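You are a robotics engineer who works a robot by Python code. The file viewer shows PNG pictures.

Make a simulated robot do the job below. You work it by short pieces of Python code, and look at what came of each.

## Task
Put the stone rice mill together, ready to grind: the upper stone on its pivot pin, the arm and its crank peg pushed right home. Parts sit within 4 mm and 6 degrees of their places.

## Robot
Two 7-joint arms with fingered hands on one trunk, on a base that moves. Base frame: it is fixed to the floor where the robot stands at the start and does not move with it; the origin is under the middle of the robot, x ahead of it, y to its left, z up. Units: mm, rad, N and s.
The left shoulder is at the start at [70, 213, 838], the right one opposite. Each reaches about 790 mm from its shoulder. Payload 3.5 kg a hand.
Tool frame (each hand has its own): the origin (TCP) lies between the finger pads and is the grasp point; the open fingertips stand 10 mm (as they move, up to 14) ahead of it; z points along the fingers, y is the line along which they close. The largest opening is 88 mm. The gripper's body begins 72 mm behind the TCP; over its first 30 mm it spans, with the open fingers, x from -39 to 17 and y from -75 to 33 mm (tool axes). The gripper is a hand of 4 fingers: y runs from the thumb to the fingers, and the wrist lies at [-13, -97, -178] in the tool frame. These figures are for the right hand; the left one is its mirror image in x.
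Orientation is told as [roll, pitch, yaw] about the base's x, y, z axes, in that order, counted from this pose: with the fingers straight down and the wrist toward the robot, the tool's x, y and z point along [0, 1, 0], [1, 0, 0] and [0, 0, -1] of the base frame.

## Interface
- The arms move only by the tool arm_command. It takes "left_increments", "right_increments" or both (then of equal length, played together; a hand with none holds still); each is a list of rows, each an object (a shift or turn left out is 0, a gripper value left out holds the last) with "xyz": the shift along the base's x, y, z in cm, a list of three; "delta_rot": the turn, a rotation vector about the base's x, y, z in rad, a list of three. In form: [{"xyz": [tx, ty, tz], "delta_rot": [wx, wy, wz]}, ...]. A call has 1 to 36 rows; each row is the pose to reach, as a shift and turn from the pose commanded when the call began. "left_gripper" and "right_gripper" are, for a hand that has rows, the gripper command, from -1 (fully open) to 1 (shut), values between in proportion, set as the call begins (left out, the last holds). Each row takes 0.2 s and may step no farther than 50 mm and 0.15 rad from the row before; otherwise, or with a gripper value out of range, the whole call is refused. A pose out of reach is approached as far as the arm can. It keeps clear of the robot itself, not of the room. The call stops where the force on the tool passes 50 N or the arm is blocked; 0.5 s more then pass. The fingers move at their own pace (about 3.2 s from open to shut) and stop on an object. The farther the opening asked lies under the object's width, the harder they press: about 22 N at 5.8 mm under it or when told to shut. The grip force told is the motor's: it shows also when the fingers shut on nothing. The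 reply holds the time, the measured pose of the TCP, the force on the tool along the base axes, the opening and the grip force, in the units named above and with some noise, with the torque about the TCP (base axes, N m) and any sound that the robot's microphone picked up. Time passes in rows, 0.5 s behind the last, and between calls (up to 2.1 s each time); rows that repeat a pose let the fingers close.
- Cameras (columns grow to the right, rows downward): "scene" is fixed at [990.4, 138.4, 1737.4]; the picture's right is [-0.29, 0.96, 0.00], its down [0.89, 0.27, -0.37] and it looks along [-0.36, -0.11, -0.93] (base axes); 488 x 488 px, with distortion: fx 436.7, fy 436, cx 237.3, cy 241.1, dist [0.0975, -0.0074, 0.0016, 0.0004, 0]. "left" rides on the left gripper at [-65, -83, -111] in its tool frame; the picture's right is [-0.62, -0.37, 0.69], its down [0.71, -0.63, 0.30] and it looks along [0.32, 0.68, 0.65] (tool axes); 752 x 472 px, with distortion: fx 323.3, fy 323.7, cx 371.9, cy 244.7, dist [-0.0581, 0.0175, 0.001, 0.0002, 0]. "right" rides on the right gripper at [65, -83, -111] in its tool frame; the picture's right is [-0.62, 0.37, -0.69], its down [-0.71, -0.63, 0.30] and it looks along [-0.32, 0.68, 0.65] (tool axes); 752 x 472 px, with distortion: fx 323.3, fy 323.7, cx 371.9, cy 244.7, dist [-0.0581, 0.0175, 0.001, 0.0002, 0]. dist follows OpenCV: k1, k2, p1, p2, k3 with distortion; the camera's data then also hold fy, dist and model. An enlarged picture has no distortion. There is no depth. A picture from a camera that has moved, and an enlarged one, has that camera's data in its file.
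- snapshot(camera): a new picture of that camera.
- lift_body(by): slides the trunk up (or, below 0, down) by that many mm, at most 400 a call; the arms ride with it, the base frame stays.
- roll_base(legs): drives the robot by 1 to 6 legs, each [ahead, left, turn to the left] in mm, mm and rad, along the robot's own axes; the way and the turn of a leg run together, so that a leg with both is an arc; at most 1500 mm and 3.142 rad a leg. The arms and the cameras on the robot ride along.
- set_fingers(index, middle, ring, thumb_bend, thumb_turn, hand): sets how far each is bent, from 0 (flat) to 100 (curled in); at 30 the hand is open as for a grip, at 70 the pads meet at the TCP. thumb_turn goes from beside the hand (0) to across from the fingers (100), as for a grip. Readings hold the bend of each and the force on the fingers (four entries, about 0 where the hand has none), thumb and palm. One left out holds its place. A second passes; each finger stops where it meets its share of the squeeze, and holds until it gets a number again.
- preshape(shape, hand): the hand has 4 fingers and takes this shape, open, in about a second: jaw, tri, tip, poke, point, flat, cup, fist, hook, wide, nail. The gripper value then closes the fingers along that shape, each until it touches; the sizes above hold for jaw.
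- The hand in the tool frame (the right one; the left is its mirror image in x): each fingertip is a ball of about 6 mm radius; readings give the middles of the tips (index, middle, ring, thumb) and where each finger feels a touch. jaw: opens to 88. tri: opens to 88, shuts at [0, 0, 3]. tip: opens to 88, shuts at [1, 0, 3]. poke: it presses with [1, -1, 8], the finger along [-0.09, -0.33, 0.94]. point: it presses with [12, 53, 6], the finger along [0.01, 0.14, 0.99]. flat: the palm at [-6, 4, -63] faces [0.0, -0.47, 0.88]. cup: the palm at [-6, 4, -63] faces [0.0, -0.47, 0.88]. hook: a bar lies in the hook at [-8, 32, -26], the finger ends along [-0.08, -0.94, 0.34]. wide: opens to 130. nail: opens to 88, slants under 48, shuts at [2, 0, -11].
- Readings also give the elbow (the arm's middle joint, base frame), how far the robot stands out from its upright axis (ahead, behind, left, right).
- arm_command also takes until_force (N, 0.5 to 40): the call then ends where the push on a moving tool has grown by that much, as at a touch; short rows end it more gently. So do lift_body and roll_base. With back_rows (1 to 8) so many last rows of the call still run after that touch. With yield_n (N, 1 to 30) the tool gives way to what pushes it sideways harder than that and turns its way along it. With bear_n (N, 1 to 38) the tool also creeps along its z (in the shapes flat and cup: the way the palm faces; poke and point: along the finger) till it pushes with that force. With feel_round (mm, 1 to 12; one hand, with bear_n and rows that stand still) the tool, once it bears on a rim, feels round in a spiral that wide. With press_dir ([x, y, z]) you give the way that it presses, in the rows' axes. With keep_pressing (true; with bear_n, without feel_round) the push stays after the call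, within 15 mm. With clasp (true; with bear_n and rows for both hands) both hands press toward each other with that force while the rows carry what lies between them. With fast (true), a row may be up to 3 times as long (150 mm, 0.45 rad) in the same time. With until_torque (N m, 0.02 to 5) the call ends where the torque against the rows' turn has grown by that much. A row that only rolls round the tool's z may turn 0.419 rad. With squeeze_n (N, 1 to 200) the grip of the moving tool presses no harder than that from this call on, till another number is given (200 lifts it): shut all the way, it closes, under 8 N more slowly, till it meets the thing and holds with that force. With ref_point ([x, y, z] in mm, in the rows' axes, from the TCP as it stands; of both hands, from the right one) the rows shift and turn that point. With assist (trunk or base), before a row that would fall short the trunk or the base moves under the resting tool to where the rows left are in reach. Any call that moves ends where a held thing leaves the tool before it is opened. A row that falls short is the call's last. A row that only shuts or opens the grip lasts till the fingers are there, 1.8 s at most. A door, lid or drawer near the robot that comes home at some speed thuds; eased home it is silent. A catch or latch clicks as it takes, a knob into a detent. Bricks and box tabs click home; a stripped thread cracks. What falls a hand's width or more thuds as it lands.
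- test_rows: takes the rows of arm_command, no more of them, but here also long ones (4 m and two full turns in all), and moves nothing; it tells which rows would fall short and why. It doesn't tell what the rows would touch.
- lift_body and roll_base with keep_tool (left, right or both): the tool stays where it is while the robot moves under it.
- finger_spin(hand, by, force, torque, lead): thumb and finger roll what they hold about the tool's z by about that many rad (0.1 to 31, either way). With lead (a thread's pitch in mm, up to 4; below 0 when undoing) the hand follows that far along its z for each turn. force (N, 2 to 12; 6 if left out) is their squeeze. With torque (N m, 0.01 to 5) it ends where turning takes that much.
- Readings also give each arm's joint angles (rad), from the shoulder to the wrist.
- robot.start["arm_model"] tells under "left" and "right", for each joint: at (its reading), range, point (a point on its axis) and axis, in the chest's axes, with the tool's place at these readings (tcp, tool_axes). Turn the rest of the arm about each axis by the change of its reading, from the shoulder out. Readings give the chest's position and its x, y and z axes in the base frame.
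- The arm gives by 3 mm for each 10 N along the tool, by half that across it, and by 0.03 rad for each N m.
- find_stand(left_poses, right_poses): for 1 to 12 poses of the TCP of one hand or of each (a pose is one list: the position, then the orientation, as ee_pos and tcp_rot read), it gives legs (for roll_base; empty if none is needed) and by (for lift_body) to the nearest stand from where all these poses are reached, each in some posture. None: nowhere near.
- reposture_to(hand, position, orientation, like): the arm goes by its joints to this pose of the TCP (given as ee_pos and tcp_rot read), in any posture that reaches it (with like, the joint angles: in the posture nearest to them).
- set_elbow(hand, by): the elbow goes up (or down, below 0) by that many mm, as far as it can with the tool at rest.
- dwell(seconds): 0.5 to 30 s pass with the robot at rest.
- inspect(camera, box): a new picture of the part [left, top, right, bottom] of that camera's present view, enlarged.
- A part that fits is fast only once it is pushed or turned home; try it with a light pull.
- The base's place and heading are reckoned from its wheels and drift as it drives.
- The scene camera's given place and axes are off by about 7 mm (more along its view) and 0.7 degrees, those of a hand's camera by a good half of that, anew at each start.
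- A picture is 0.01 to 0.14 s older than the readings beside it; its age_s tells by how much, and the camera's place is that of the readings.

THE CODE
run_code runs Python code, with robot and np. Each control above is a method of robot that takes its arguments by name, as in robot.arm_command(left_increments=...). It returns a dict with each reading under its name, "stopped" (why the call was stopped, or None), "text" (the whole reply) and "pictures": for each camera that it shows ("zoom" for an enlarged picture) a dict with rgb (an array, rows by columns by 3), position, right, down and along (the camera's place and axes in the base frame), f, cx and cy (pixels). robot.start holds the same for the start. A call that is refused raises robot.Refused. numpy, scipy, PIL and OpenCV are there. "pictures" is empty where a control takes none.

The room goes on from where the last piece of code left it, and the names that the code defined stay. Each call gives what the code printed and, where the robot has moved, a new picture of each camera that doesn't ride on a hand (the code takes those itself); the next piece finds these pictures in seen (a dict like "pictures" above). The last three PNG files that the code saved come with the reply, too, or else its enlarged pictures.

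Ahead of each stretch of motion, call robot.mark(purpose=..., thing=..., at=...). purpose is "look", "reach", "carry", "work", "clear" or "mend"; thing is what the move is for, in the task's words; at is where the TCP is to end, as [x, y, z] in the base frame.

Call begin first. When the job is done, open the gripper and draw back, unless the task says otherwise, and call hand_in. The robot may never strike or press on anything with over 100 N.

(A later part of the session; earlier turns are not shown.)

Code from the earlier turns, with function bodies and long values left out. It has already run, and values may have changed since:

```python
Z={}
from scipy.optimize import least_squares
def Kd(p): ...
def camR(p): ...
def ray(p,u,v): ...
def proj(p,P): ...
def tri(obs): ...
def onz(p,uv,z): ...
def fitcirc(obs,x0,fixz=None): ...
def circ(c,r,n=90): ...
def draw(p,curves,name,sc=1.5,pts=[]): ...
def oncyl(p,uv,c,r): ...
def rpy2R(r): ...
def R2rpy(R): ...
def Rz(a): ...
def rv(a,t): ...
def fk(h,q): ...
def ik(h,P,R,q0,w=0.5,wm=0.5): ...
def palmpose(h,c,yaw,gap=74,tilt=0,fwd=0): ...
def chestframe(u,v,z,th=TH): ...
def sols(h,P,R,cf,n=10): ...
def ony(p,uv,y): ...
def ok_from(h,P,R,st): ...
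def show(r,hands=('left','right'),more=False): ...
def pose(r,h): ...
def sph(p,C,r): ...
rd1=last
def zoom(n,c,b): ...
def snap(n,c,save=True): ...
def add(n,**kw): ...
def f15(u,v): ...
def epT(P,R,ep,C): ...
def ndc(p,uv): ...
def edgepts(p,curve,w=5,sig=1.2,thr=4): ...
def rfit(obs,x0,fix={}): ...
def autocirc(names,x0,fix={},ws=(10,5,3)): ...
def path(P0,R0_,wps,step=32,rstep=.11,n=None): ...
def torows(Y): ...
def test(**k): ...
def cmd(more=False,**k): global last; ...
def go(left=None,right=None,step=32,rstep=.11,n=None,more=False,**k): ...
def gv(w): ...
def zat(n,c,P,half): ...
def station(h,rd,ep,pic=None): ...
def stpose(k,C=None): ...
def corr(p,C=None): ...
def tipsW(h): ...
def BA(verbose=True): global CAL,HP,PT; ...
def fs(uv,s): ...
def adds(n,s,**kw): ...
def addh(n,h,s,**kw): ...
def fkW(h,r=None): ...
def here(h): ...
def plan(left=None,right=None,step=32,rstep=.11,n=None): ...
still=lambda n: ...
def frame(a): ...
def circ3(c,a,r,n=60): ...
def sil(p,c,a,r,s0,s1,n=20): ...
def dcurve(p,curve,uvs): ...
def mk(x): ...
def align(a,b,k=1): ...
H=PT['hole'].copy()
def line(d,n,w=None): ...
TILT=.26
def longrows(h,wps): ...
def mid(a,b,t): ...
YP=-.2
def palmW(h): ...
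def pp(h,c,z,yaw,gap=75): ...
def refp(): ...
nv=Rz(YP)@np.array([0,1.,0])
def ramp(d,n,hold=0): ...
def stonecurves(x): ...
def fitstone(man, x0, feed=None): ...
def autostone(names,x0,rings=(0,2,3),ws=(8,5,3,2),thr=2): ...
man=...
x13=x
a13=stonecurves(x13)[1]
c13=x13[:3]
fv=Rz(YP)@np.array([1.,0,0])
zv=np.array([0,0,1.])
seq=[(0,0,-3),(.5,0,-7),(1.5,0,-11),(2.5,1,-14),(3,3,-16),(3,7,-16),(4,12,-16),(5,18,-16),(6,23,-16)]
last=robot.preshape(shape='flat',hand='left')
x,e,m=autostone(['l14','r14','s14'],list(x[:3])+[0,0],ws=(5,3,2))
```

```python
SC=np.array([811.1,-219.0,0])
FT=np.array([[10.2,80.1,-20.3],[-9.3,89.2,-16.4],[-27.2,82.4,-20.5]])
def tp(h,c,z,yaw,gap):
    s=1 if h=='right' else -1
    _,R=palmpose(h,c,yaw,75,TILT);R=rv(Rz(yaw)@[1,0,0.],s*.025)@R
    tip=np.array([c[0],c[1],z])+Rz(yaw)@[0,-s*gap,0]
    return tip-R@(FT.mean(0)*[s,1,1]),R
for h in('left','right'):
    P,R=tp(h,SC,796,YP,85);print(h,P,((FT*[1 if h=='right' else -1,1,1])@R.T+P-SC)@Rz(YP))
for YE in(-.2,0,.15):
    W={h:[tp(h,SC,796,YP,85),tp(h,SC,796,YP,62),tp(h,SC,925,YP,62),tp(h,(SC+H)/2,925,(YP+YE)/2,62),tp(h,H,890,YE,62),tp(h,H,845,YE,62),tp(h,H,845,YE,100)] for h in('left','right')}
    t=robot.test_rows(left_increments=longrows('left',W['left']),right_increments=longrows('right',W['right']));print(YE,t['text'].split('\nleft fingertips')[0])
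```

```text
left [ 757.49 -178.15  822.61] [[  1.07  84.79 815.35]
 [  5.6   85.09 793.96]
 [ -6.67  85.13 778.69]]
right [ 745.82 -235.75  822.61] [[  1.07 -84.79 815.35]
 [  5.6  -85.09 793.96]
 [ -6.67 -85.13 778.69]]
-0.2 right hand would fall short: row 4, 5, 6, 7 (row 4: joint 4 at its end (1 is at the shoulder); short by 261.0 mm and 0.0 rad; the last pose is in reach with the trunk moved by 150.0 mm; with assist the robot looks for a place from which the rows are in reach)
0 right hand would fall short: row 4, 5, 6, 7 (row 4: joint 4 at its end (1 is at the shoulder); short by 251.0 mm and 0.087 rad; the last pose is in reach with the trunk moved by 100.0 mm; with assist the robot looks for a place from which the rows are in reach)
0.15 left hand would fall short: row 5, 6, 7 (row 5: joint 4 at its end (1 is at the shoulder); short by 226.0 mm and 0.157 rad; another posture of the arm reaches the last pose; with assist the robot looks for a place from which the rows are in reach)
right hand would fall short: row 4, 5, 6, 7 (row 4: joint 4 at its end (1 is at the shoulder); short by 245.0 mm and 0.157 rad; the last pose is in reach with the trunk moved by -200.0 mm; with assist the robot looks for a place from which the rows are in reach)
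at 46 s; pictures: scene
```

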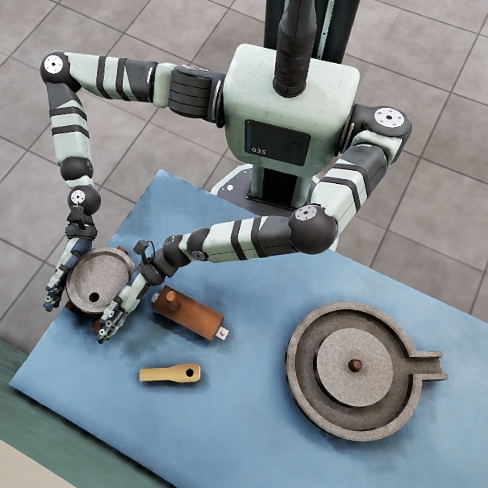

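```python
def arcpts(YE,bulge,z=925,N=6):
    o=[]
    for t in np.linspace(0,1,N+1):
        c=SC*(1-t)+H*t+[bulge*np.sin(np.pi*t)**.8,0,0];o.append((c,z,YP+(YE-YP)*t))
    return o
for YE,b in[(-.2,80),(-.05,80),(.1,80),(-.05,110)]:
    W={h:[tp(h,SC,796,YP,85),tp(h,SC,796,YP,62)]+[tp(h,c,z,y,62) for c,z,y in arcpts(YE,b)]+[tp(h,H,845,YE,62),tp(h,H,845,YE,100)] for h in('left','right')}
    t=robot.test_rows(left_increments=longrows('left',W['left']),right_increments=longrows('right',W['right']));print(YE,b,t['text'].split('\nleft fingertips')[0])
    cch=np.array(last['chest position'])
    for h in W:
        q=np.array(last[h+'_joint angles']);Q=[]
        for P,R in W[h]:
            q,e,m=ik(h,P-cch,R,q,w=.3,wm=.1);Q.append(q)
        Q=np.array(Q);print('  ',h,'J2',Q[:,1],'J4',Q[:,3])
```

```text
-0.2 80 right hand would fall short: row 9, 10, 11 (row 9: the arm would meet the robot's body; short by 78.0 mm and 0.0 rad; the last pose is in reach with the trunk moved by 150.0 mm; with assist the robot looks for a place from which the rows are in reach)
   left J2 [-0.08 -0.13 -0.12  0.23  0.56  0.87  1.16  1.45  1.71  1.75  1.74] J4 [1.81 1.74 1.71 1.91 2.03 2.1  2.13 2.12 2.06 2.08 1.94]
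   right J2 [ 1.97  1.88  1.78  1.31  0.85  0.41  0.06 -0.28 -0.4  -0.35 -0.23] J4 [2.41 2.44 2.48 2.44 2.32 2.14 1.9  1.62 1.48 1.49 1.68]
-0.05 80 every row is in reach
   left J2 [-0.08 -0.13 -0.12  0.21  0.52  0.83  1.13  1.44  1.75  1.79  1.83] J4 [1.81 1.74 1.71 1.9  2.04 2.13 2.2  2.23 2.22 2.23 2.12]
   right J2 [ 1.97  1.88  1.78  1.34  0.93  0.55  0.22 -0.09 -0.39 -0.31 -0.17] J4 [2.41 2.44 2.48 2.43 2.32 2.16 1.96 1.73 1.43 1.52 1.71]
0.1 80 every row is in reach
   left J2 [-0.08 -0.13 -0.12  0.18  0.47  0.77  1.07  1.4   1.75  1.8   1.88] J4 [1.81 1.74 1.71 1.89 2.04 2.15 2.25 2.32 2.35 2.36 2.28]
   right J2 [ 1.97  1.88  1.78  1.36  0.99  0.66  0.35  0.07 -0.21 -0.21 -0.08] J4 [2.41 2.44 2.48 2.42 2.31 2.17 2.01 1.83 1.61 1.65 1.79]
-0.05 110 every row is in reach
   left J2 [-0.08 -0.13 -0.12  0.22  0.51  0.79  1.08  1.39  1.75  1.79  1.83] J4 [1.81 1.74 1.71 1.84 1.94 2.01 2.09 2.16 2.22 2.23 2.12]
   right J2 [ 1.97  1.88  1.78  1.31  0.91  0.57  0.27 -0.04 -0.39 -0.36 -0.2 ] J4 [2.41 2.44 2.48 2.36 2.21 2.05 1.87 1.67 1.42 1.48 1.68]
at 46 s; pictures: scene
```

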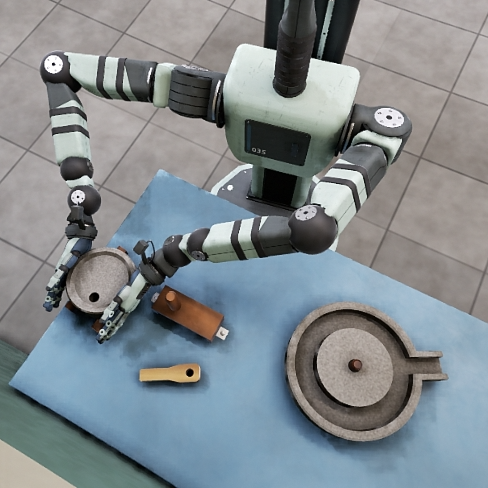

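```python
robot.mark(purpose='mend',thing='upper stone',at=[757,-183,822])
l0=here('left');r0=here('right');lt=tp('left',SC,795,YP,85.5);rt=tp('right',SC,795,YP,85.5)
go(left=[(l0[0]+nv*10-fv*10,l0[1]),lt],right=[(r0[0]-nv*10-fv*10,r0[1]),rt],step=18,squeeze_n=200,more=True)
def stonelook(tag,x0,ws=(5,3,2),boxl=[150,190,580,472],boxr=[170,190,600,472],dr=True):
    zoom('l'+tag,'left',boxl);zoom('r'+tag,'right',boxr);zat('s'+tag,'scene',x0[:3],62)
    ns=['l'+tag,'r'+tag,'s'+tag]
    x,e,m=autostone(ns,x0,ws=ws);print('stone',x[:3],x[3:]*57.3,round(e,2),m)
    if dr:
        for n,f_,s_ in zip(ns,['a.png','b.png','c.png'],[1.3,1.3,2]): draw(corr(n),stonecurves(x)[0],f_,s_)
    return x
x15=stonelook('15',[811.1,-219,826.5,0,0],boxl=[150,170,500,400],boxr=[250,170,600,400])
for h in('left','right'): print(h,(tipsW(h)-[x15[0],x15[1],0])@Rz(YP))
```

```text
t 48.3 stopped: None base [299.2, 61.6, 0.003] chest [297.5, 59.8, 936.5]
left [757.6, -179.6, 822.0] [-1.473, 0.24, 0.296] F [-0.1, -0.4, -0.6] T [-0.01, -0.03, 0.0] w 80.5 g 0.1 q [1.801, -0.105, 1.199, 1.812, 0.386, 1.096, 0.944] elb [648.3, 217.8, 991.1]
    flat bend [0.0, 0.0, 0.0, 32.0, 0.0] ff [0.1, 0.0, 0.0, 0.1, 0.0, 0.2] tips [[-9.9, 80.8, -19.5], [9.1, 89.7, -15.7], [26.9, 82.4, -19.6], [-34.0, 47.1, -39.3]]
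right [745.0, -236.1, 820.5] [1.466, 0.236, -0.694] F [0.5, -0.1, 0.5] T [0.01, 0.0, 0.0] w 0.1 g 0.1 q [2.246, 2.046, 0.789, 2.412, 0.258, 0.298, -0.136] elb [288.8, -423.2, 846.7]
    flat bend [0.0, 0.0, 0.0, 32.0, 0.0] ff [0.0, 0.1, 0.1, 0.0, 0.0, 0.0] tips [[10.6, 80.0, -21.6], [-9.3, 89.1, -17.7], [-27.8, 82.0, -20.1], [33.9, 48.1, -39.6]]
extra {"left joints allow a turn about the tool's z of": [0.349, -3.84], "right joints allow a turn about the tool's z of": [2.793, -2.094]}
stone [ 810.96 -219.26  825.95] [-0.57 -0.79] 0.2 547
left [[  2.51  82.71 814.44]
 [  7.    82.95 793.6 ]
 [ -5.53  82.56 778.49]
 [-29.13  85.31 847.62]]
right [[  0.05 -85.68 816.07]
 [  4.53 -86.06 794.3 ]
 [ -7.34 -84.56 778.32]
 [-29.42 -87.34 847.9 ]]
at 48 s; pictures: scene, a.png, b.png, c.png
```

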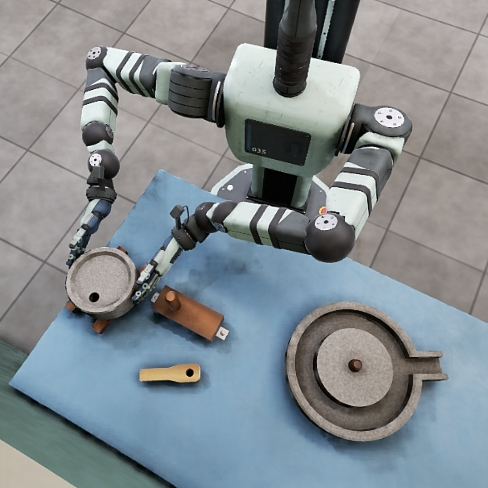

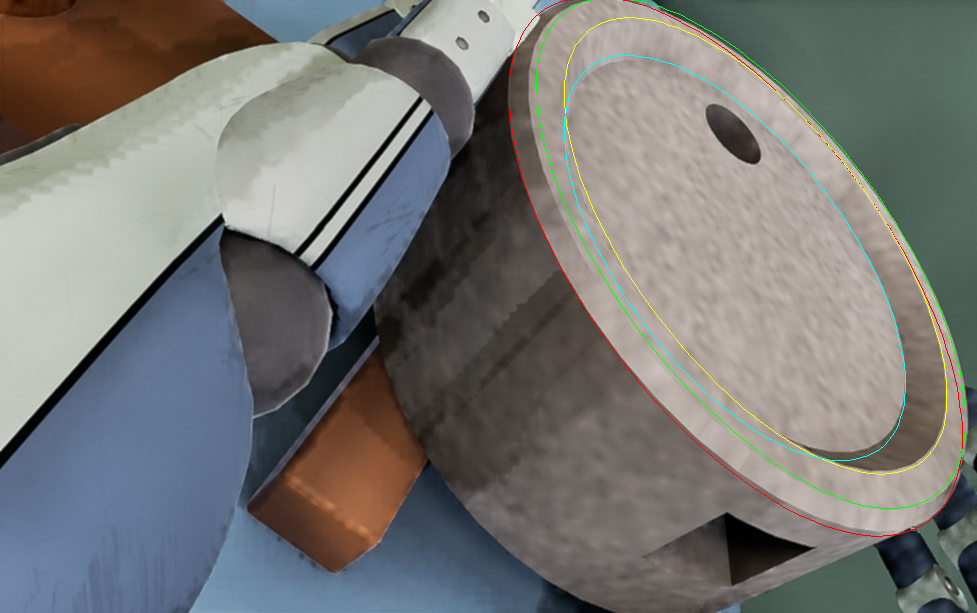

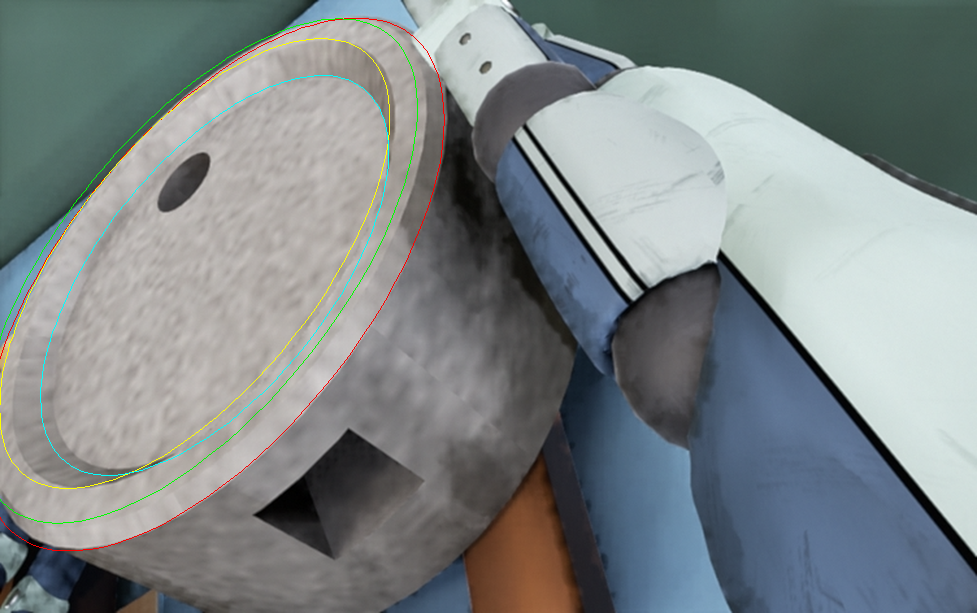

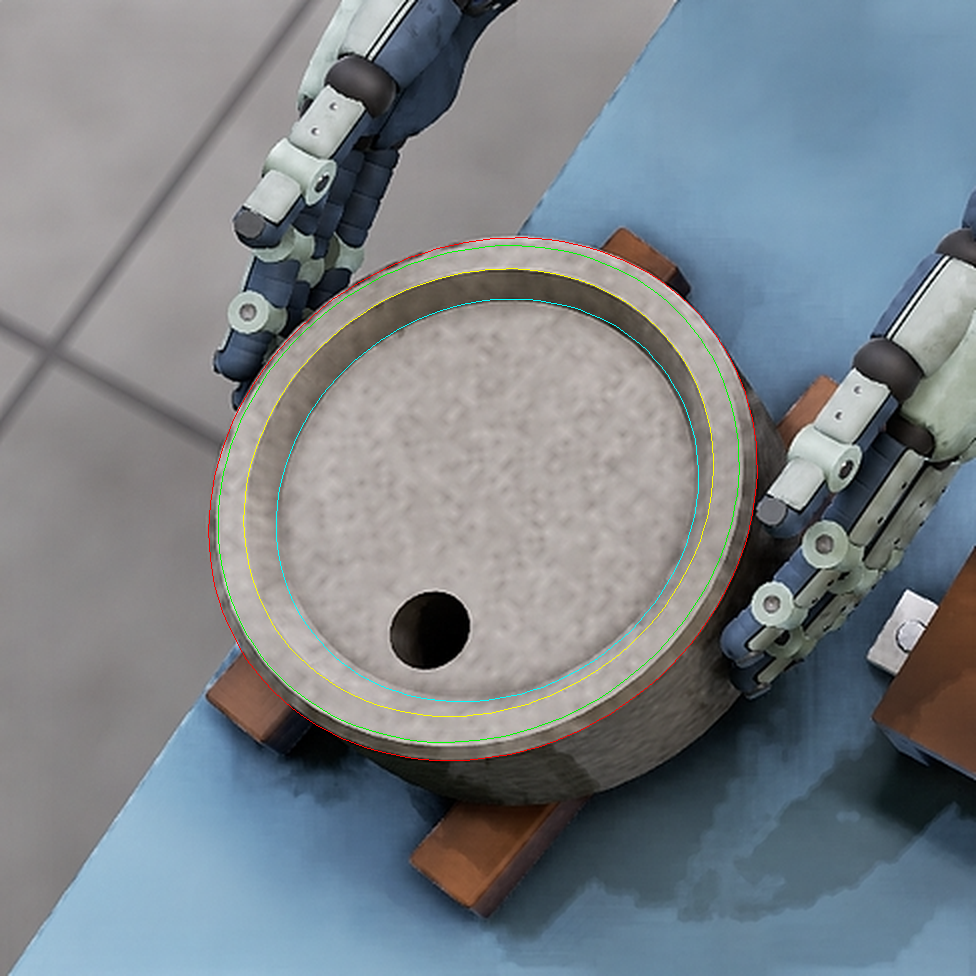

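```python
def refp(c): return (np.array(c)-here('right')[0]).tolist()
cmd(left_increments=ramp(-fv*1.5,1,9),right_increments=ramp(nv*3,1,9),clasp=True,bear_n=30,ref_point=refp([811,-219.2,795]),more=True)
x16=stonelook('16',x15,boxl=[150,160,510,400],boxr=[240,160,600,400],dr=False)
for h in('left','right'): print(h,(tipsW(h)-[x16[0],x16[1],0])@Rz(YP))
```

```text
t 50.8 stopped: None base [299.2, 61.6, 0.001] chest [297.4, 60.1, 936.5]
left [760.6, -190.9, 820.3] [-1.455, 0.227, 0.366] F [3.9, 24.3, -2.0] T [0.53, 0.02, 1.54] w 0.0 g 0.1 q [1.707, -0.152, 1.309, 1.737, 0.553, 1.157, 0.948] elb [651.5, 202.3, 965.2]
    flat bend [0.0, 0.0, 0.0, 32.0, 0.0] ff [8.8, 8.1, 8.3, 0.0, 0.0, 0.1] tips [[-9.6, 82.4, -22.1], [8.5, 90.0, -18.8], [26.8, 83.0, -21.2], [-34.0, 47.1, -39.3]]
right [752.0, -217.7, 821.1] [1.455, 0.227, -0.766] F [-6.1, -23.2, 1.4] T [-0.74, 0.19, -1.38] w 80.6 g 0.1 q [2.292, 1.97, 0.658, 2.471, 0.147, 0.497, -0.155] elb [305.1, -432.0, 855.2]
    flat bend [0.0, 0.0, 0.0, 32.0, 0.0] ff [4.2, 8.6, 11.0, 0.0, 0.0, 0.0] tips [[10.0, 84.2, -26.7], [-9.3, 93.6, -21.0], [-27.9, 86.2, -25.1], [33.9, 48.1, -39.6]]
extra {'left_mean force': [0.94, 16.98, -0.26], 'left_touch': [[-9.3, 81.3, -19.2], [8.5, 88.6, -14.9], [26.8, 82.0, -18.8], None], 'right_mean force': [-4.28, -17.8, 0.87], 'right_touch': [[10.1, 81.8, -24.1], [-8.3, 91.1, -17.9], [-27.6, 84.5, -22.4], None], "left joints allow a turn about the tool's z of": [0.349, -4.014], "right joints allow a turn about the tool's z of": [2.967, -1.92]}
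stone [ 812.03 -218.39  825.53] [-1.15 -0.02] 0.2 504
left [[  2.73  78.45 813.41]
 [  6.15  79.2  793.82]
 [ -5.4   77.18 777.94]
 [-29.    75.24 846.88]]
right [[ -1.37 -78.3  814.94]
 [  4.41 -77.9  793.5 ]
 [ -8.44 -77.11 777.63]
 [-31.63 -71.   847.68]]
at 51 s; pictures: scene, 175_zoom.png, 176_zoom.png, 178_zoom.png
```

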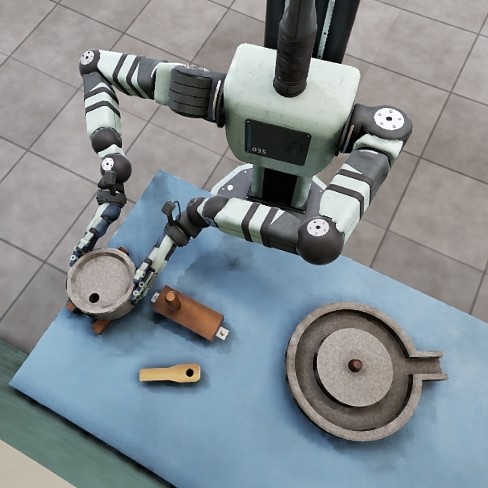

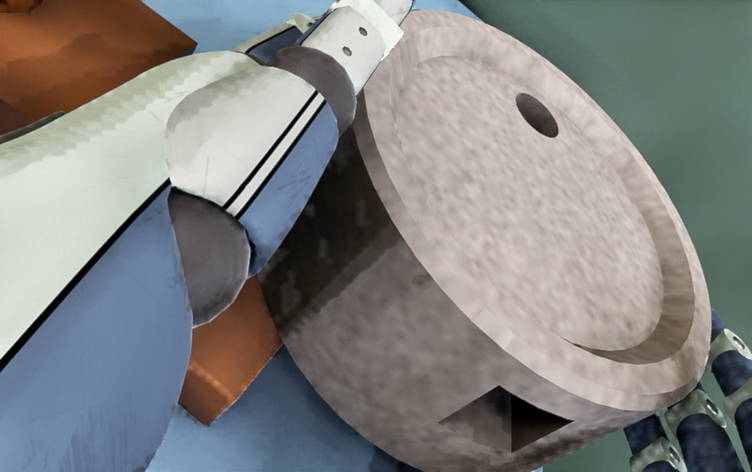

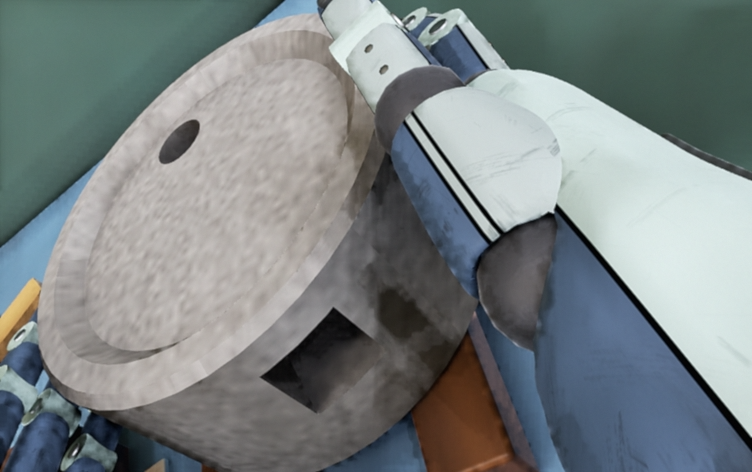

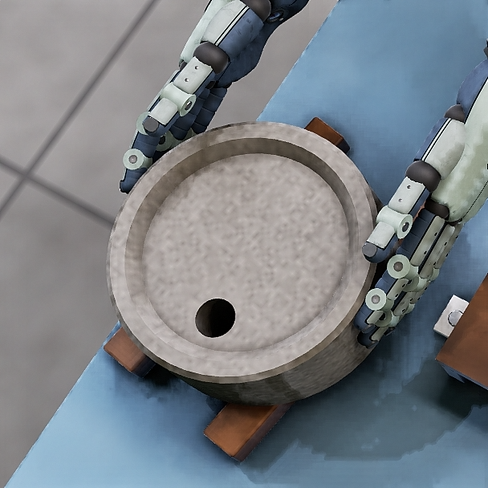

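```python
cmd(left_increments=still(1),right_increments=still(1),clasp=True,bear_n=25,ref_point=refp([811.5,-219,795]),more=True);
```

```text
t 51.5 stopped: None base [299.2, 61.5, 0.001] chest [297.6, 59.4, 936.5]
left [761.4, -188.9, 819.4] [-1.455, 0.223, 0.366] F [5.4, 26.0, -0.7] T [0.56, -0.04, 1.48] w 80.6 g 0.0 q [1.71, -0.143, 1.304, 1.747, 0.548, 1.161, 0.948] elb [649.5, 205.5, 967.3]
    flat bend [1.0, 1.0, 1.0, 32.0, 0.0] ff [9.5, 8.2, 8.5, 0.0, 0.0, 0.0] tips [[-10.1, 79.9, -20.1], [8.8, 87.9, -15.9], [27.5, 81.1, -20.2], [-34.0, 47.1, -39.3]]
right [753.0, -217.2, 821.8] [1.449, 0.223, -0.78] F [-5.8, -29.1, 0.1] T [-0.91, 0.14, -1.61] w 0.1 g 0.1 q [2.295, 1.967, 0.646, 2.478, 0.133, 0.518, -0.166] elb [305.1, -432.0, 855.2]
    flat bend [0.0, 0.0, 0.0, 32.0, 0.0] ff [6.2, 11.5, 11.2, 0.0, 0.0, 0.0] tips [[10.3, 82.6, -25.1], [-9.6, 92.3, -20.2], [-27.5, 84.9, -24.5], [33.9, 48.1, -39.6]]
extra {'left_touch': [[-10.2, 79.1, -17.0], [9.9, 85.5, -13.0], [26.7, 79.3, -17.6], None], 'right_touch': [[10.4, 81.1, -22.0], [-8.9, 90.4, -17.8], [-27.3, 83.1, -21.4], None], "left joints allow a turn about the tool's z of": [0.349, -4.014], "right joints allow a turn about the tool's z of": [2.967, -1.92]}
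at 51 s; pictures: scene
```

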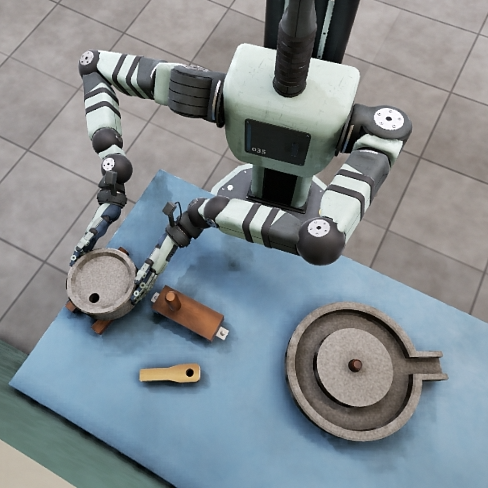

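```python
robot.mark(purpose='carry',thing='upper stone',at=[768,322,872])
def both(rows): return dict(left_increments=rows,right_increments=rows)
cmd(**both(torows([[x,0,z,0,0,0] for x,z in[(0,2),(0,6),(0,11),(1,16),(3,21),(5,24),(5,24),(5,24)]])),clasp=True,bear_n=29,ref_point=refp([811.5,-219,795]),more=True)
x17=stonelook('17',[817,-219,842,0,0],ws=(8,5,3,2),boxl=[150,160,510,400],boxr=[240,160,600,400])
for h in('left','right'): print(h,(tipsW(h)-x17[:3])@Rz(YP))
```

```text
t 53.6 stopped: None base [299.2, 61.6, 0.001] chest [296.2, 59.5, 935.9]
left [765.9, -198.5, 869.1] [-1.46, 0.243, 0.328] F [-0.3, -0.6, -0.1] T [0.02, 0.05, 0.09] w 80.6 g 0.0 q [1.747, -0.115, 1.459, 1.73, 0.67, 1.054, 0.946] elb [650.5, 213.8, 984.0]
    flat bend [1.0, 0.0, 10.0, 32.0, 0.0] ff [0.0, 0.0, 0.1, 0.1, 0.0, 0.0] tips [[-10.5, 79.6, -21.0], [8.7, 89.3, -15.9], [20.1, 73.3, -12.2], [-34.0, 47.1, -39.3]]
right [765.3, -210.0, 866.7] [1.452, 0.246, -0.741] F [-1.9, -9.1, -1.5] T [-0.28, 0.06, -0.47] w 0.1 g 0.0 q [2.32, 1.854, 0.876, 2.48, 0.393, 0.499, 0.15] elb [332.6, -441.4, 882.5]
    flat bend [0.0, 2.0, 0.0, 32.0, 0.0] ff [0.0, 0.0, 7.6, 0.0, 0.0, 0.0] tips [[10.3, 81.4, -19.3], [-9.4, 87.1, -13.7], [-25.6, 83.5, -21.3], [33.9, 48.1, -39.6]]
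extra {'left_mean force': [2.13, 15.98, -4.81], 'right_mean force': [-5.78, -15.4, -3.98], 'right_touch': [None, None, [-25.9, 82.2, -17.2], None], "left joints allow a turn about the tool's z of": [0.524, -3.84], "right joints allow a turn about the tool's z of": [2.793, -1.745]}
stone [ 817.91 -218.94  841.26] [-1.01 -1.46] 0.23 275
left [[  4.29  64.93  21.67]
 [  9.86  64.68   0.27]
 [ -4.83  53.4   -7.27]
 [-25.58  65.8   54.08]]
right [[  6.59 -56.33  19.22]
 [  8.85 -53.81  -1.77]
 [ -2.08 -58.3  -15.68]
 [-24.78 -58.23  52.24]]
at 54 s; pictures: scene, a.png, b.png, c.png
```

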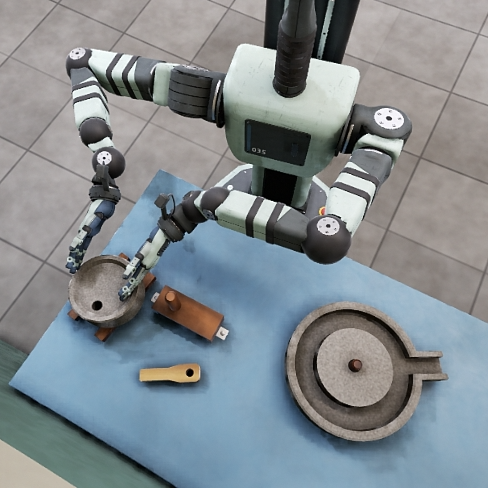

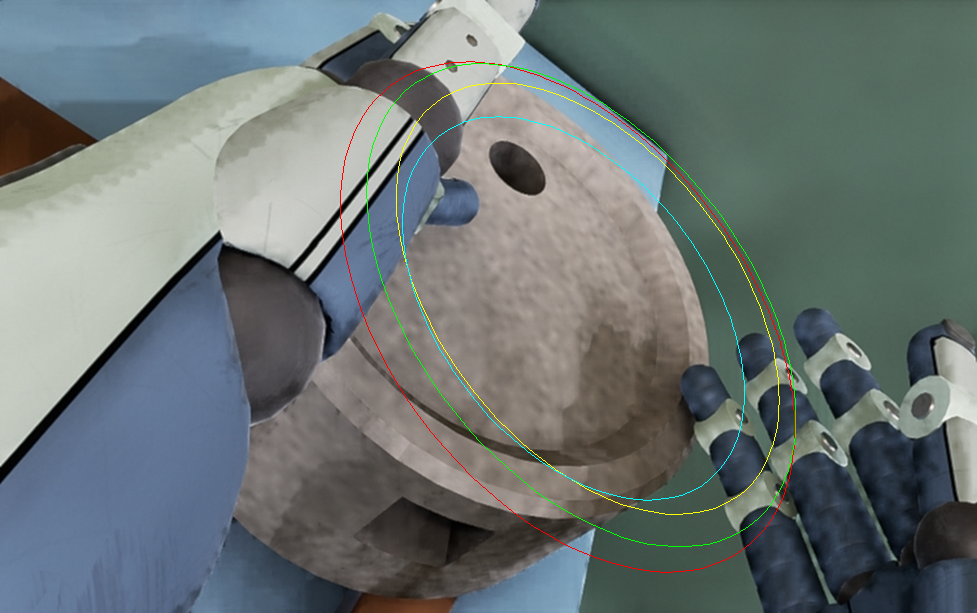

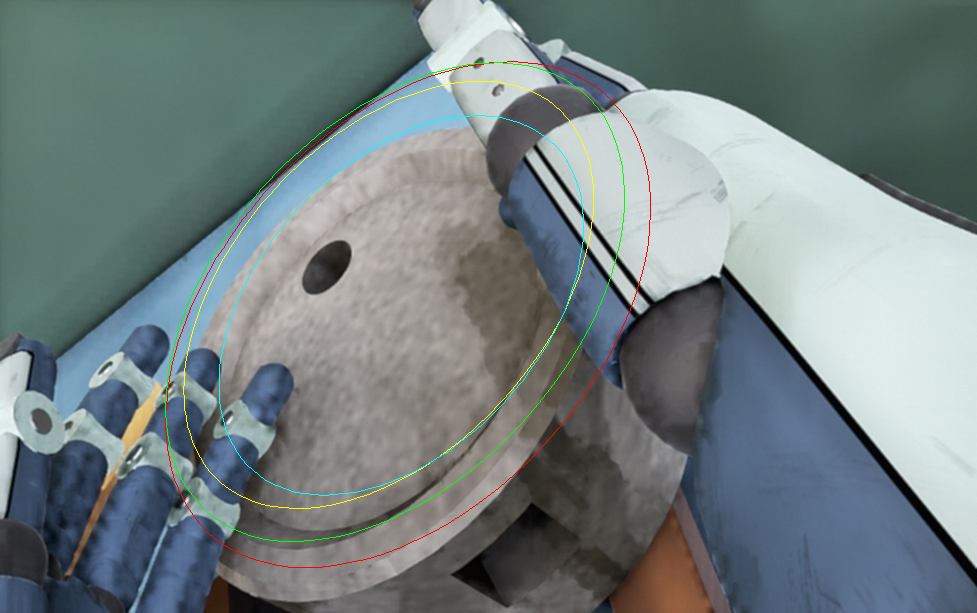

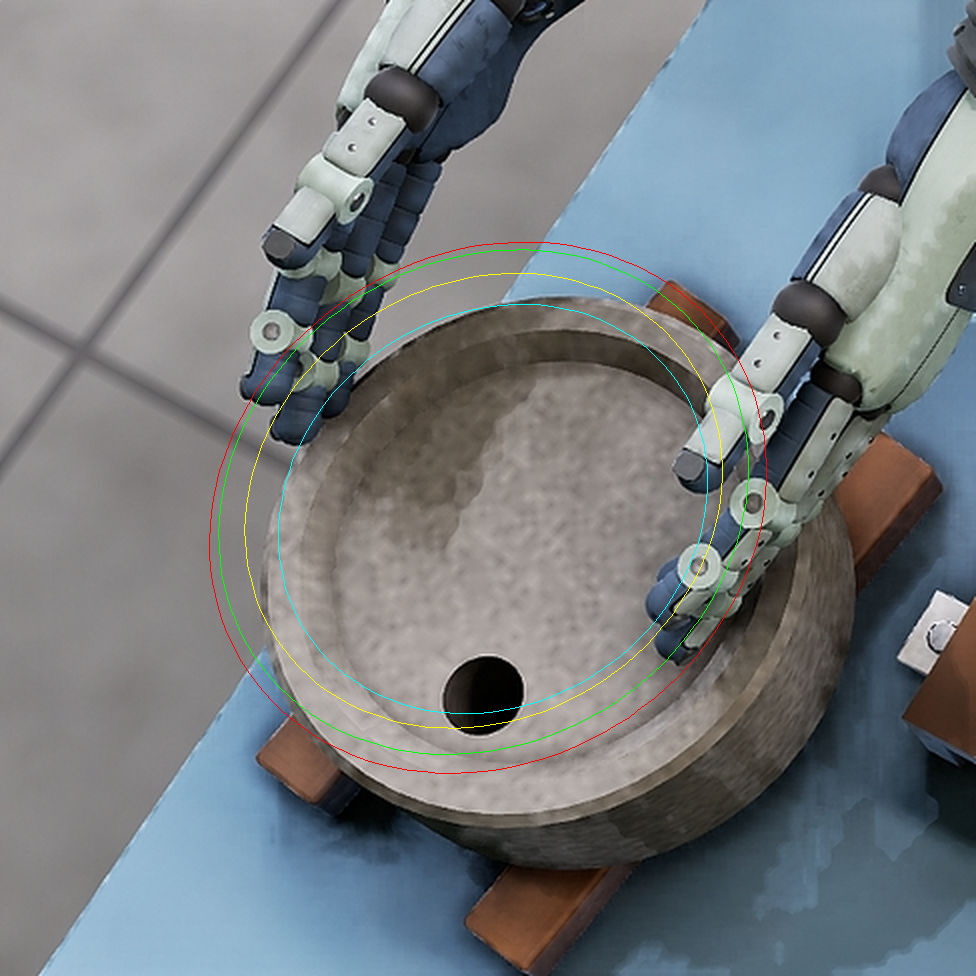

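```python
print(last['text'])
zoom('s18','scene',[45,225,175,355])
x,e,m=autocirc(['s18'],list(onz(corr('s17'),fs((536,553),2),826.5))+[64],{2:826.5,3:64});print(x,e,m)
zoom('l18','left',[150,160,560,472]);zoom('r18','right',[190,160,600,472])
for n in('l17','l18','r17','r18'): print(n,Z[n]['position'])
x,e,m=autostone(['l18','r18','s18'],list(x[:3])+[0,0],ws=(6,3,2));print(x,x[3:]*57.3,e,m);x18=x
for n,f_,s_ in[('l18','a.png',1.3),('r18','b.png',1.3),('s18','c.png',2)]: draw(corr(n),stonecurves(x)[0],f_,s_)
for uv in [(283,71),(71,316),(389,146),(424,175),(179,402)]: print('batten at start',onz(corr('stone'),uv,760))
for uv in [(668,281),(257,757),(887,434),(941,480),(465,922)]: print('batten now',onz(corr('s17'),fs(uv,2),760))
```

```text
time_s: 53.6
left_ee_pos: [765.9, -198.5, 869.1]
left_tcp_rot: [-1.46, 0.243, 0.328]
left_wrist_force: [-0.3, -0.6, -0.1]
left_mean force: [2.13, 15.98, -4.81]
left_torque: [0.02, 0.05, 0.09]
left_gripper_width: 80.6
left_grasp_force: 0.0
left_shape: flat
left_bend: [1.0, 0.0, 10.0, 32.0, 0.0]
left_finger forces: [0.0, 0.0, 0.1, 0.1, 0.0, 0.0]
left_fingertips: [[-10.5, 79.6, -21.0], [8.7, 89.3, -15.9], [20.1, 73.3, -12.2], [-34.0, 47.1, -39.3]]
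left_joint angles: [1.747, -0.115, 1.459, 1.73, 0.67, 1.054, 0.946]
left_elbow: [650.5, 213.8, 984.0]
right_ee_pos: [765.3, -210.0, 866.7]
right_tcp_rot: [1.452, 0.246, -0.741]
right_wrist_force: [-1.9, -9.1, -1.5]
right_mean force: [-5.78, -15.4, -3.98]
right_torque: [-0.28, 0.06, -0.47]
right_gripper_width: 0.1
right_grasp_force: 0.0
right_shape: flat
right_bend: [0.0, 2.0, 0.0, 32.0, 0.0]
right_finger forces: [0.0, 0.0, 7.6, 0.0, 0.0, 0.0]
right_fingertips: [[10.3, 81.4, -19.3], [-9.4, 87.1, -13.7], [-25.6, 83.5, -21.3], [33.9, 48.1, -39.6]]
right_touch: [-, -, [-25.9, 82.2, -17.2], -]
right_joint angles: [2.32, 1.854, 0.876, 2.48, 0.393, 0.499, 0.15]
right_elbow: [332.6, -441.4, 882.5]
left joints allow a turn about the tool's z of: [0.524, -3.84]
right joints allow a turn about the tool's z of: [2.793, -1.745]
trunk travel left (down, up): [-499.0, 341.0]
robot x, y, heading: [299.2, 61.6, 0.001]
stands out: [555.0, 265.0, 270.0, 577.0]
chest position: [296.2, 59.5, 935.9]
chest axes: [[1.0, 0.0005, -0.0028], [-0.0005, 1.0, 0.0024], [0.0028, -0.0024, 1.0]]
[ 825.82 -205.58  826.5    64.  ] 0.31 87
l17 [ 672.9 -123.1  964.4]
l18 [ 672.9 -123.1  964.4]
r17 [ 647.9 -241.5  963.6]
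r18 [ 647.9 -241.5  963.6]
[ 825.61 -205.76  827.03   -0.01   -0.02] [-0.82 -0.97] 0.26244047778948687 458
batten at start [ 712.99 -232.3   760.  ]
batten at start [ 881.58 -288.91  760.  ]
batten at start [ 738.29 -156.34  760.  ]
batten at start [ 748.83 -130.92  760.  ]
batten at start [ 908.11 -212.45  760.  ]
batten now [ 724.57 -226.11  760.  ]
batten now [ 892.52 -282.82  760.  ]
batten now [ 750.68 -145.74  760.  ]
batten now [ 759.35 -125.45  760.  ]
batten now [ 918.47 -207.17  760.  ]
at 54 s; pictures: a.png, b.png, c.png
```

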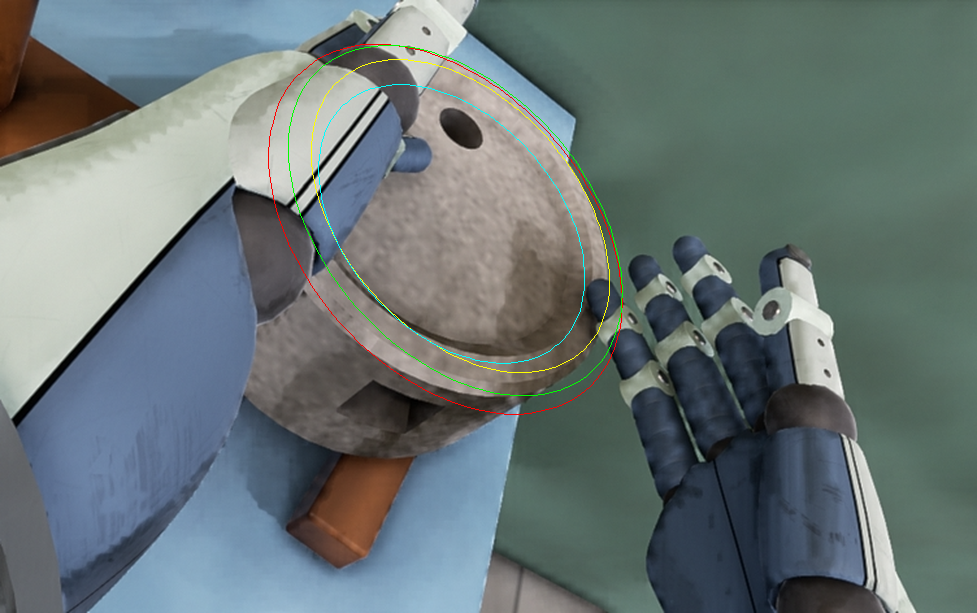

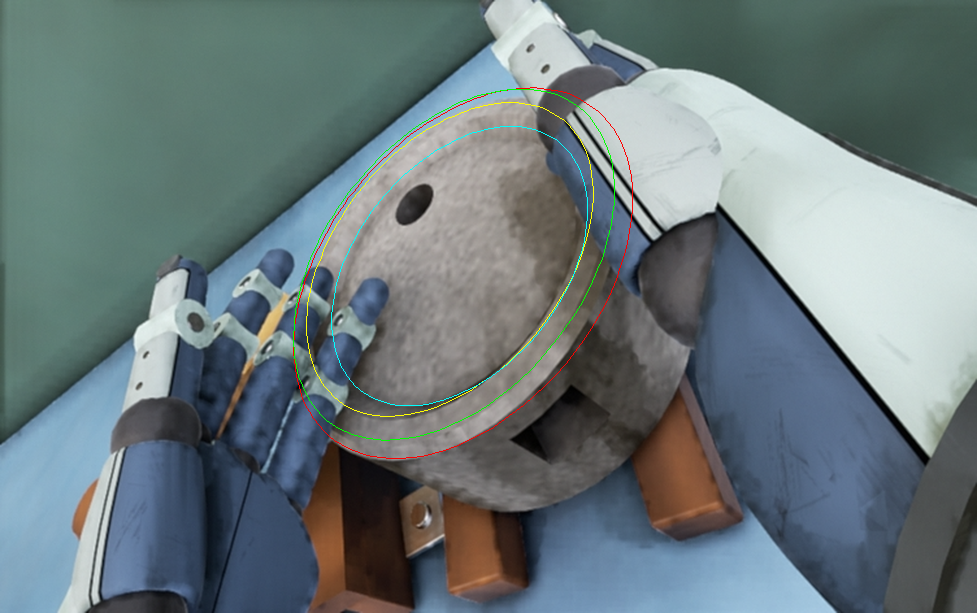

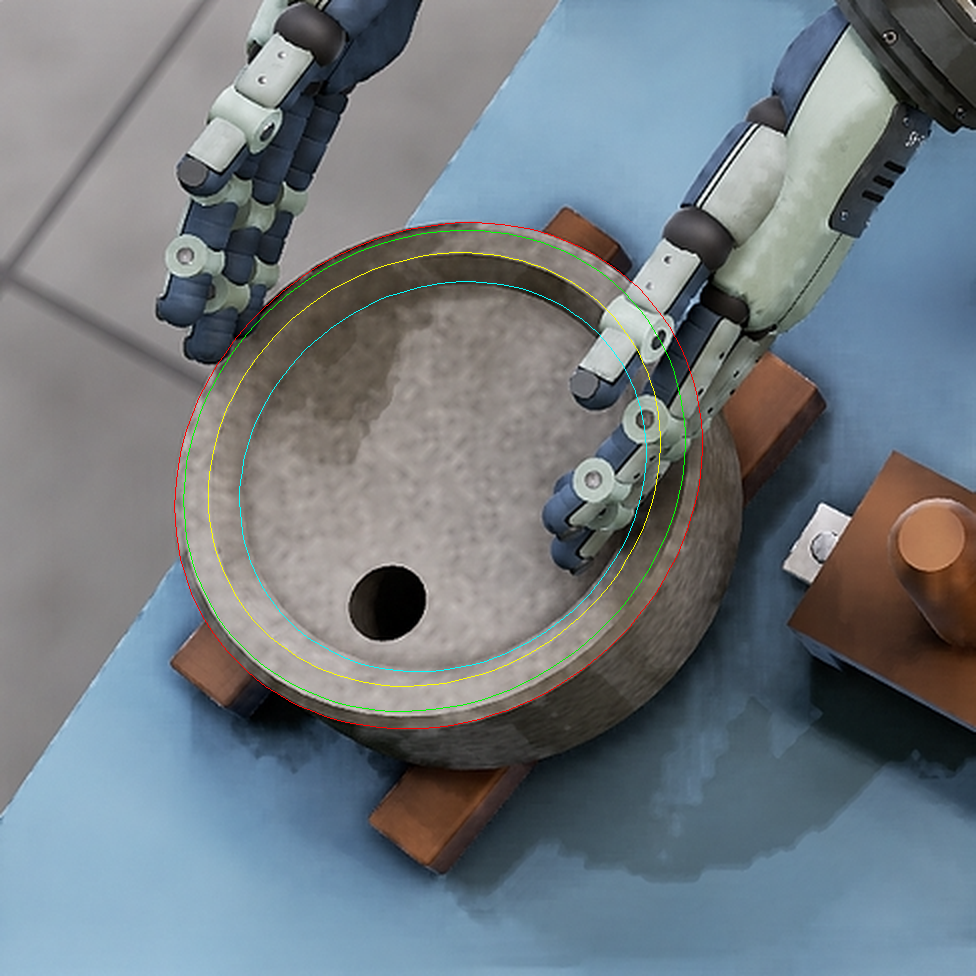

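```python
def intool(h,rd,X,ep=1):
    P,R=stpose(station(h,rd,ep));return (R.T@(X-P))*[1 if h=='right' else -1,1,1]
def onplane(p,uv,P0,n):
    o,d=ray(p,*uv);return o+d*((P0-o)@n)/(d@n)
print('bend 30 index')
for nm,a_,b_ in[('PIP',(698,80),(275,368)),('DIP',(634,101),(281,416))]:
    X,e=tri([(corr('r1_tips'),fs(a_,1.5)),(corr('s1_rhand'),b_)]);print(nm,intool('right',rd1,X),e)
P,R=stpose(station('right',rd1,1))
for nm,uv,x_ in[('mid PIP',(186,407),-2),('mid DIP',(211,437),-2.5),('idx MCP',(238,278),9),('mid MCP',(160,268),-10)]: print(nm,intool('right',rd1,onplane(corr('s1_rhand'),uv,P+R[:,0]*x_,R[:,0])))
for n,s_,L,lab in[('l2_hold',2,[(56,202),(167,273)],'tri 50'),('l3',1.5,[(175,14),(318,117)],'tri 66')]:
    rd=Z[n]['rd'];P,R=stpose(station('left',rd,1))
    print(lab,[intool('left',rd,onplane(corr(n),fs(uv,s_),P-R[:,0]*x_,R[:,0])) for uv,x_ in zip(L,(15.5,14.5))])
rd=Z['s8']['rd']
for nm,a_,b_ in[('PIP',(526,212),(122,470)),('DIP',(436,105),(107,523))]:
    X,e=tri([(corr('l8h'),fs(a_,1.5)),(corr('s8'),fs(b_,2))]);print('flat',nm,intool('right',rd,X),e)
for n,L,s_ in[('s13',[(150,588),(184,662)],2),('s11',[(143,516),(142,577)],2)]:
    rd=Z[n]['rd'];P,R=stpose(station('right',rd,1));print(n,rd['right_bend'],rd['right_fingertips'][0],[intool('right',rd,onplane(corr(n),fs(uv,s_),P+R[:,0]*x_,R[:,0])) for uv,x_ in zip(L,(14.5,13))])
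# stone bottom and table
for n,uvs,c_ in[('l15',[(383,370),(410,440),(460,515),(520,565)],x15),('r15',[(573,365),(560,415),(520,490),(470,548)],x15)]:
    print(n,[oncyl(corr(n),fs(uv,1.3),c_,75)[2].round(1) for uv in uvs])
p=corr('l15');A=onz(p,fs((270,470),1.3),760.5);print(A)
draw(p,[np.array([A,A-[0,0,18]]),circ([*x15[:2],760.5],75)],'a.png',2)
print('holder foot',tri([(corr('l2_hold'),fs((1125,353),2)),(corr('l_pegs'),(545,199)),(corr('r_pegs'),(349,391))]),tri([(corr('l2_hold'),fs((1182,301),2)),(corr('l_pegs'),(568,178)),(corr('r_pegs'),(362,412))]))
```

```text
bend 30 index
PIP [ 13.2   36.83 -29.92] [0.21 0.21]
DIP [ 11.63  44.41 -10.02] [0.17 0.17]
mid PIP [ -2.    53.82 -35.68]
mid DIP [ -2.5   55.34 -12.99]
idx MCP [  9.    24.96 -63.46]
mid MCP [-10.    28.22 -64.33]
tri 50 [array([ 15.5 ,  36.01, -30.09]), array([14.5 , 32.38, -9.97])]
tri 66 [array([ 15.5 ,  26.31, -27.75]), array([14.5 , 18.58, -7.72])]
flat PIP [ 15.56  49.96 -39.19] [0.43 0.43]
flat DIP [ 15.06  65.65 -24.81] [0.14 0.14]
s13 [37.0, 31.0, 19.0, 34.0, 17.0] [4.5, 43.0, 1.5] [array([ 14.5 ,  40.83, -32.18]), array([ 13.  ,  43.58, -11.08])]
s11 [18.0, 14.0, 17.0, 73.0, 6.0] [6.9, 64.0, -6.1] [array([ 14.5 ,  47.91, -36.86]), array([ 13.  ,  59.72, -19.22])]
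l15 [np.float64(762.3), np.float64(761.5), np.float64(761.0), np.float64(762.8)]
r15 [np.float64(761.5), np.float64(760.5), np.float64(760.7), np.float64(761.6)]
[ 744.57 -138.17  760.5 ]
holder foot (array([776.9 , -82.41, 742.88]), array([0.37, 0.52, 0.5 ])) (array([774.26, -93.5 , 742.58]), array([0.22, 0.37, 0.36]))
at 54 s; pictures: a.png
```

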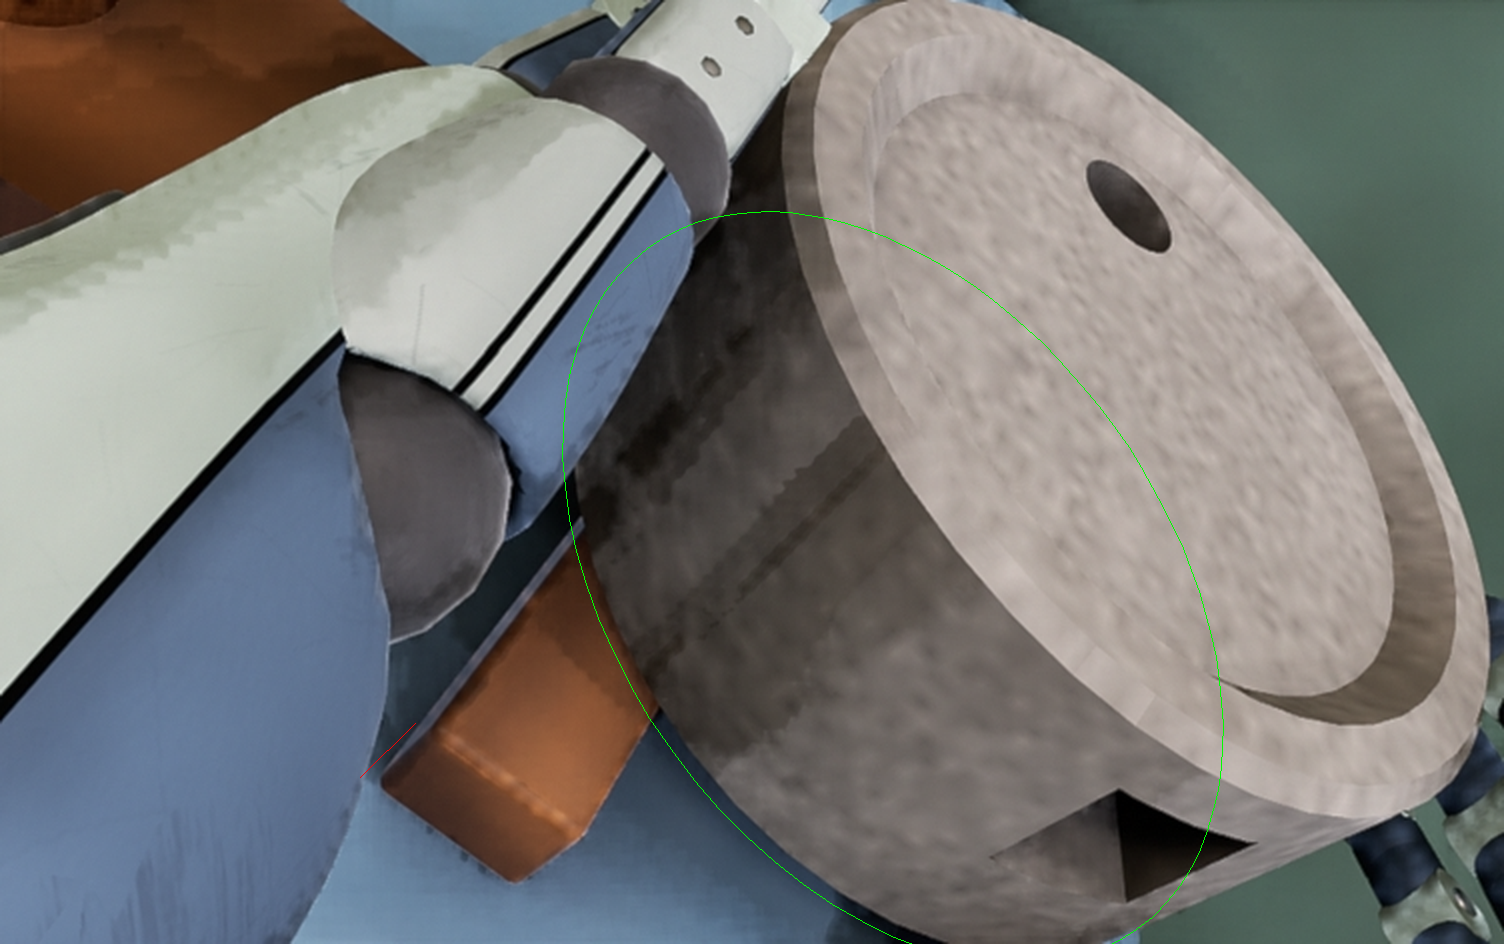

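```python
def vtop(p,uvb,uvt,zb):
    B=onz(p,uvb,zb);o,d=ray(p,*uvt);t=((B-o)[:2]@d[:2])/(d[:2]@d[:2]);return B,(o+t*d)
for b_,t_ in[((381,780),(432,730)),((516,883),(590,838))]: print('batten',*vtop(corr('l15'),fs(b_,2),fs(t_,2),742.7))
print([oncyl(corr('l15'),fs(uv,2),x15,75)[2].round(1) for uv in[(645,677),(700,765),(770,840),(850,900)]])
SC=np.array([825.7,-205.0,0]);YA=-.47;LAM=np.radians(58)
def up_(h,c,z,yaw,r,lam=None,tipT=(-10,36,2.5)):
    lam=LAM if lam is None else lam
    s=1 if h=='right' else -1;out=Rz(yaw)@[0,-s,0.]
    y=out*np.cos(lam)-zv*np.sin(lam);zz=-out*np.sin(lam)-zv*np.cos(lam);R=np.c_[np.cross(y,zz),y,zz]
    return np.array([c[0],c[1],z])+out*r-R@(np.array(tipT)*[s,1,1]),R
for hd,zt in[(-.3,936),(-.47,936),(-.47,1030)]:
    print('heading',hd,'trunk',zt);cch=np.array([298,61,zt])
    for h in('left','right'):
        q=np.array(last[h+'_joint angles']);a0=here(h);a1=up_(h,SC,860,YA,92)
        for t in np.linspace(0,1,5): q,e,m=ik(h,Rz(-hd*t)@(a0[0]-cch),Rz(-hd*t)@a0[1],q,w=.5,wm=.1)
        for t in np.linspace(0,1,8):
            P,R=mid(a0,a1,t);q,e,m=ik(h,Rz(-hd)@(P-cch),Rz(-hd)@R,q,w=.5,wm=.1)
        print('  ',h,'hi',q,round(e,1),round(m,2))
        P,R=up_(h,SC,752,YA,65);q,e,m=ik(h,Rz(-hd)@(P-cch),Rz(-hd)@R,q,w=.5,wm=.1);print('  ',h,'lo',q,round(e,1),round(m,2),(fk(h,q)[2][3]+[0,0,zt]).round(),ok_from(h,P,R,(298,61,hd,zt-936)) if 0 else '')
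```

```text
batten [ 744.95 -140.65  742.7 ] [ 744.97 -140.61  759.4 ]
batten [ 736.99 -161.85  742.7 ] [ 736.31 -162.61  762.65]
[np.float64(764.2), np.float64(763.5), np.float64(763.5), np.float64(763.6)]
heading -0.3 trunk 936
   left hi [ 2.06 -0.18  0.55  0.5   0.59 -1.49  1.22] 0.0 0.22
   left lo [ 1.94 -0.14  0.69  0.71  0.59 -1.15  1.23] 0.0 0.26 [ 346.  152. 1020.] 
   right hi [ 2.31  0.4   0.73  1.13  1.01 -1.06  1.02] 0.0 0.46
   right lo [ 2.11  0.48  0.83  1.29  0.85 -0.77  1.16] 0.0 0.62 [ 312. -329. 1059.] 
heading -0.47 trunk 936
   left hi [ 1.71 -0.35  2.57  0.09 -1.47  2.01 -2.63] 111.6 0.0
   left lo [ 1.3  -0.27  2.57  0.58 -1.47  2.01 -2.47] 85.7 0.0 [345. 119. 886.] 
   right hi [ 2.21  0.12  0.67  0.9   0.81 -1.24  1.11] 0.0 0.52
   right lo [ 2.03  0.17  0.79  1.05  0.73 -0.93  1.19] 0.0 0.57 [ 340. -243. 1050.] 
heading -0.47 trunk 1030
   left hi [ 1.97  0.21  1.    0.9   1.12 -0.88  0.83] 0.0 0.34
   left lo [ 1.75  0.2   1.03  0.93  0.95 -0.69  0.92] 0.0 0.52 [ 360.  248. 1070.] 
   right hi [2.97 2.57 0.   2.34 0.74 0.59 0.13] 268.9 0.0
   right lo [ 2.97  2.57 -0.17  2.21  0.61  0.65 -0.03] 245.5 0.0 [  53. -370.  779.]
at 54 s; pictures: none, as the robot has not moved
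```

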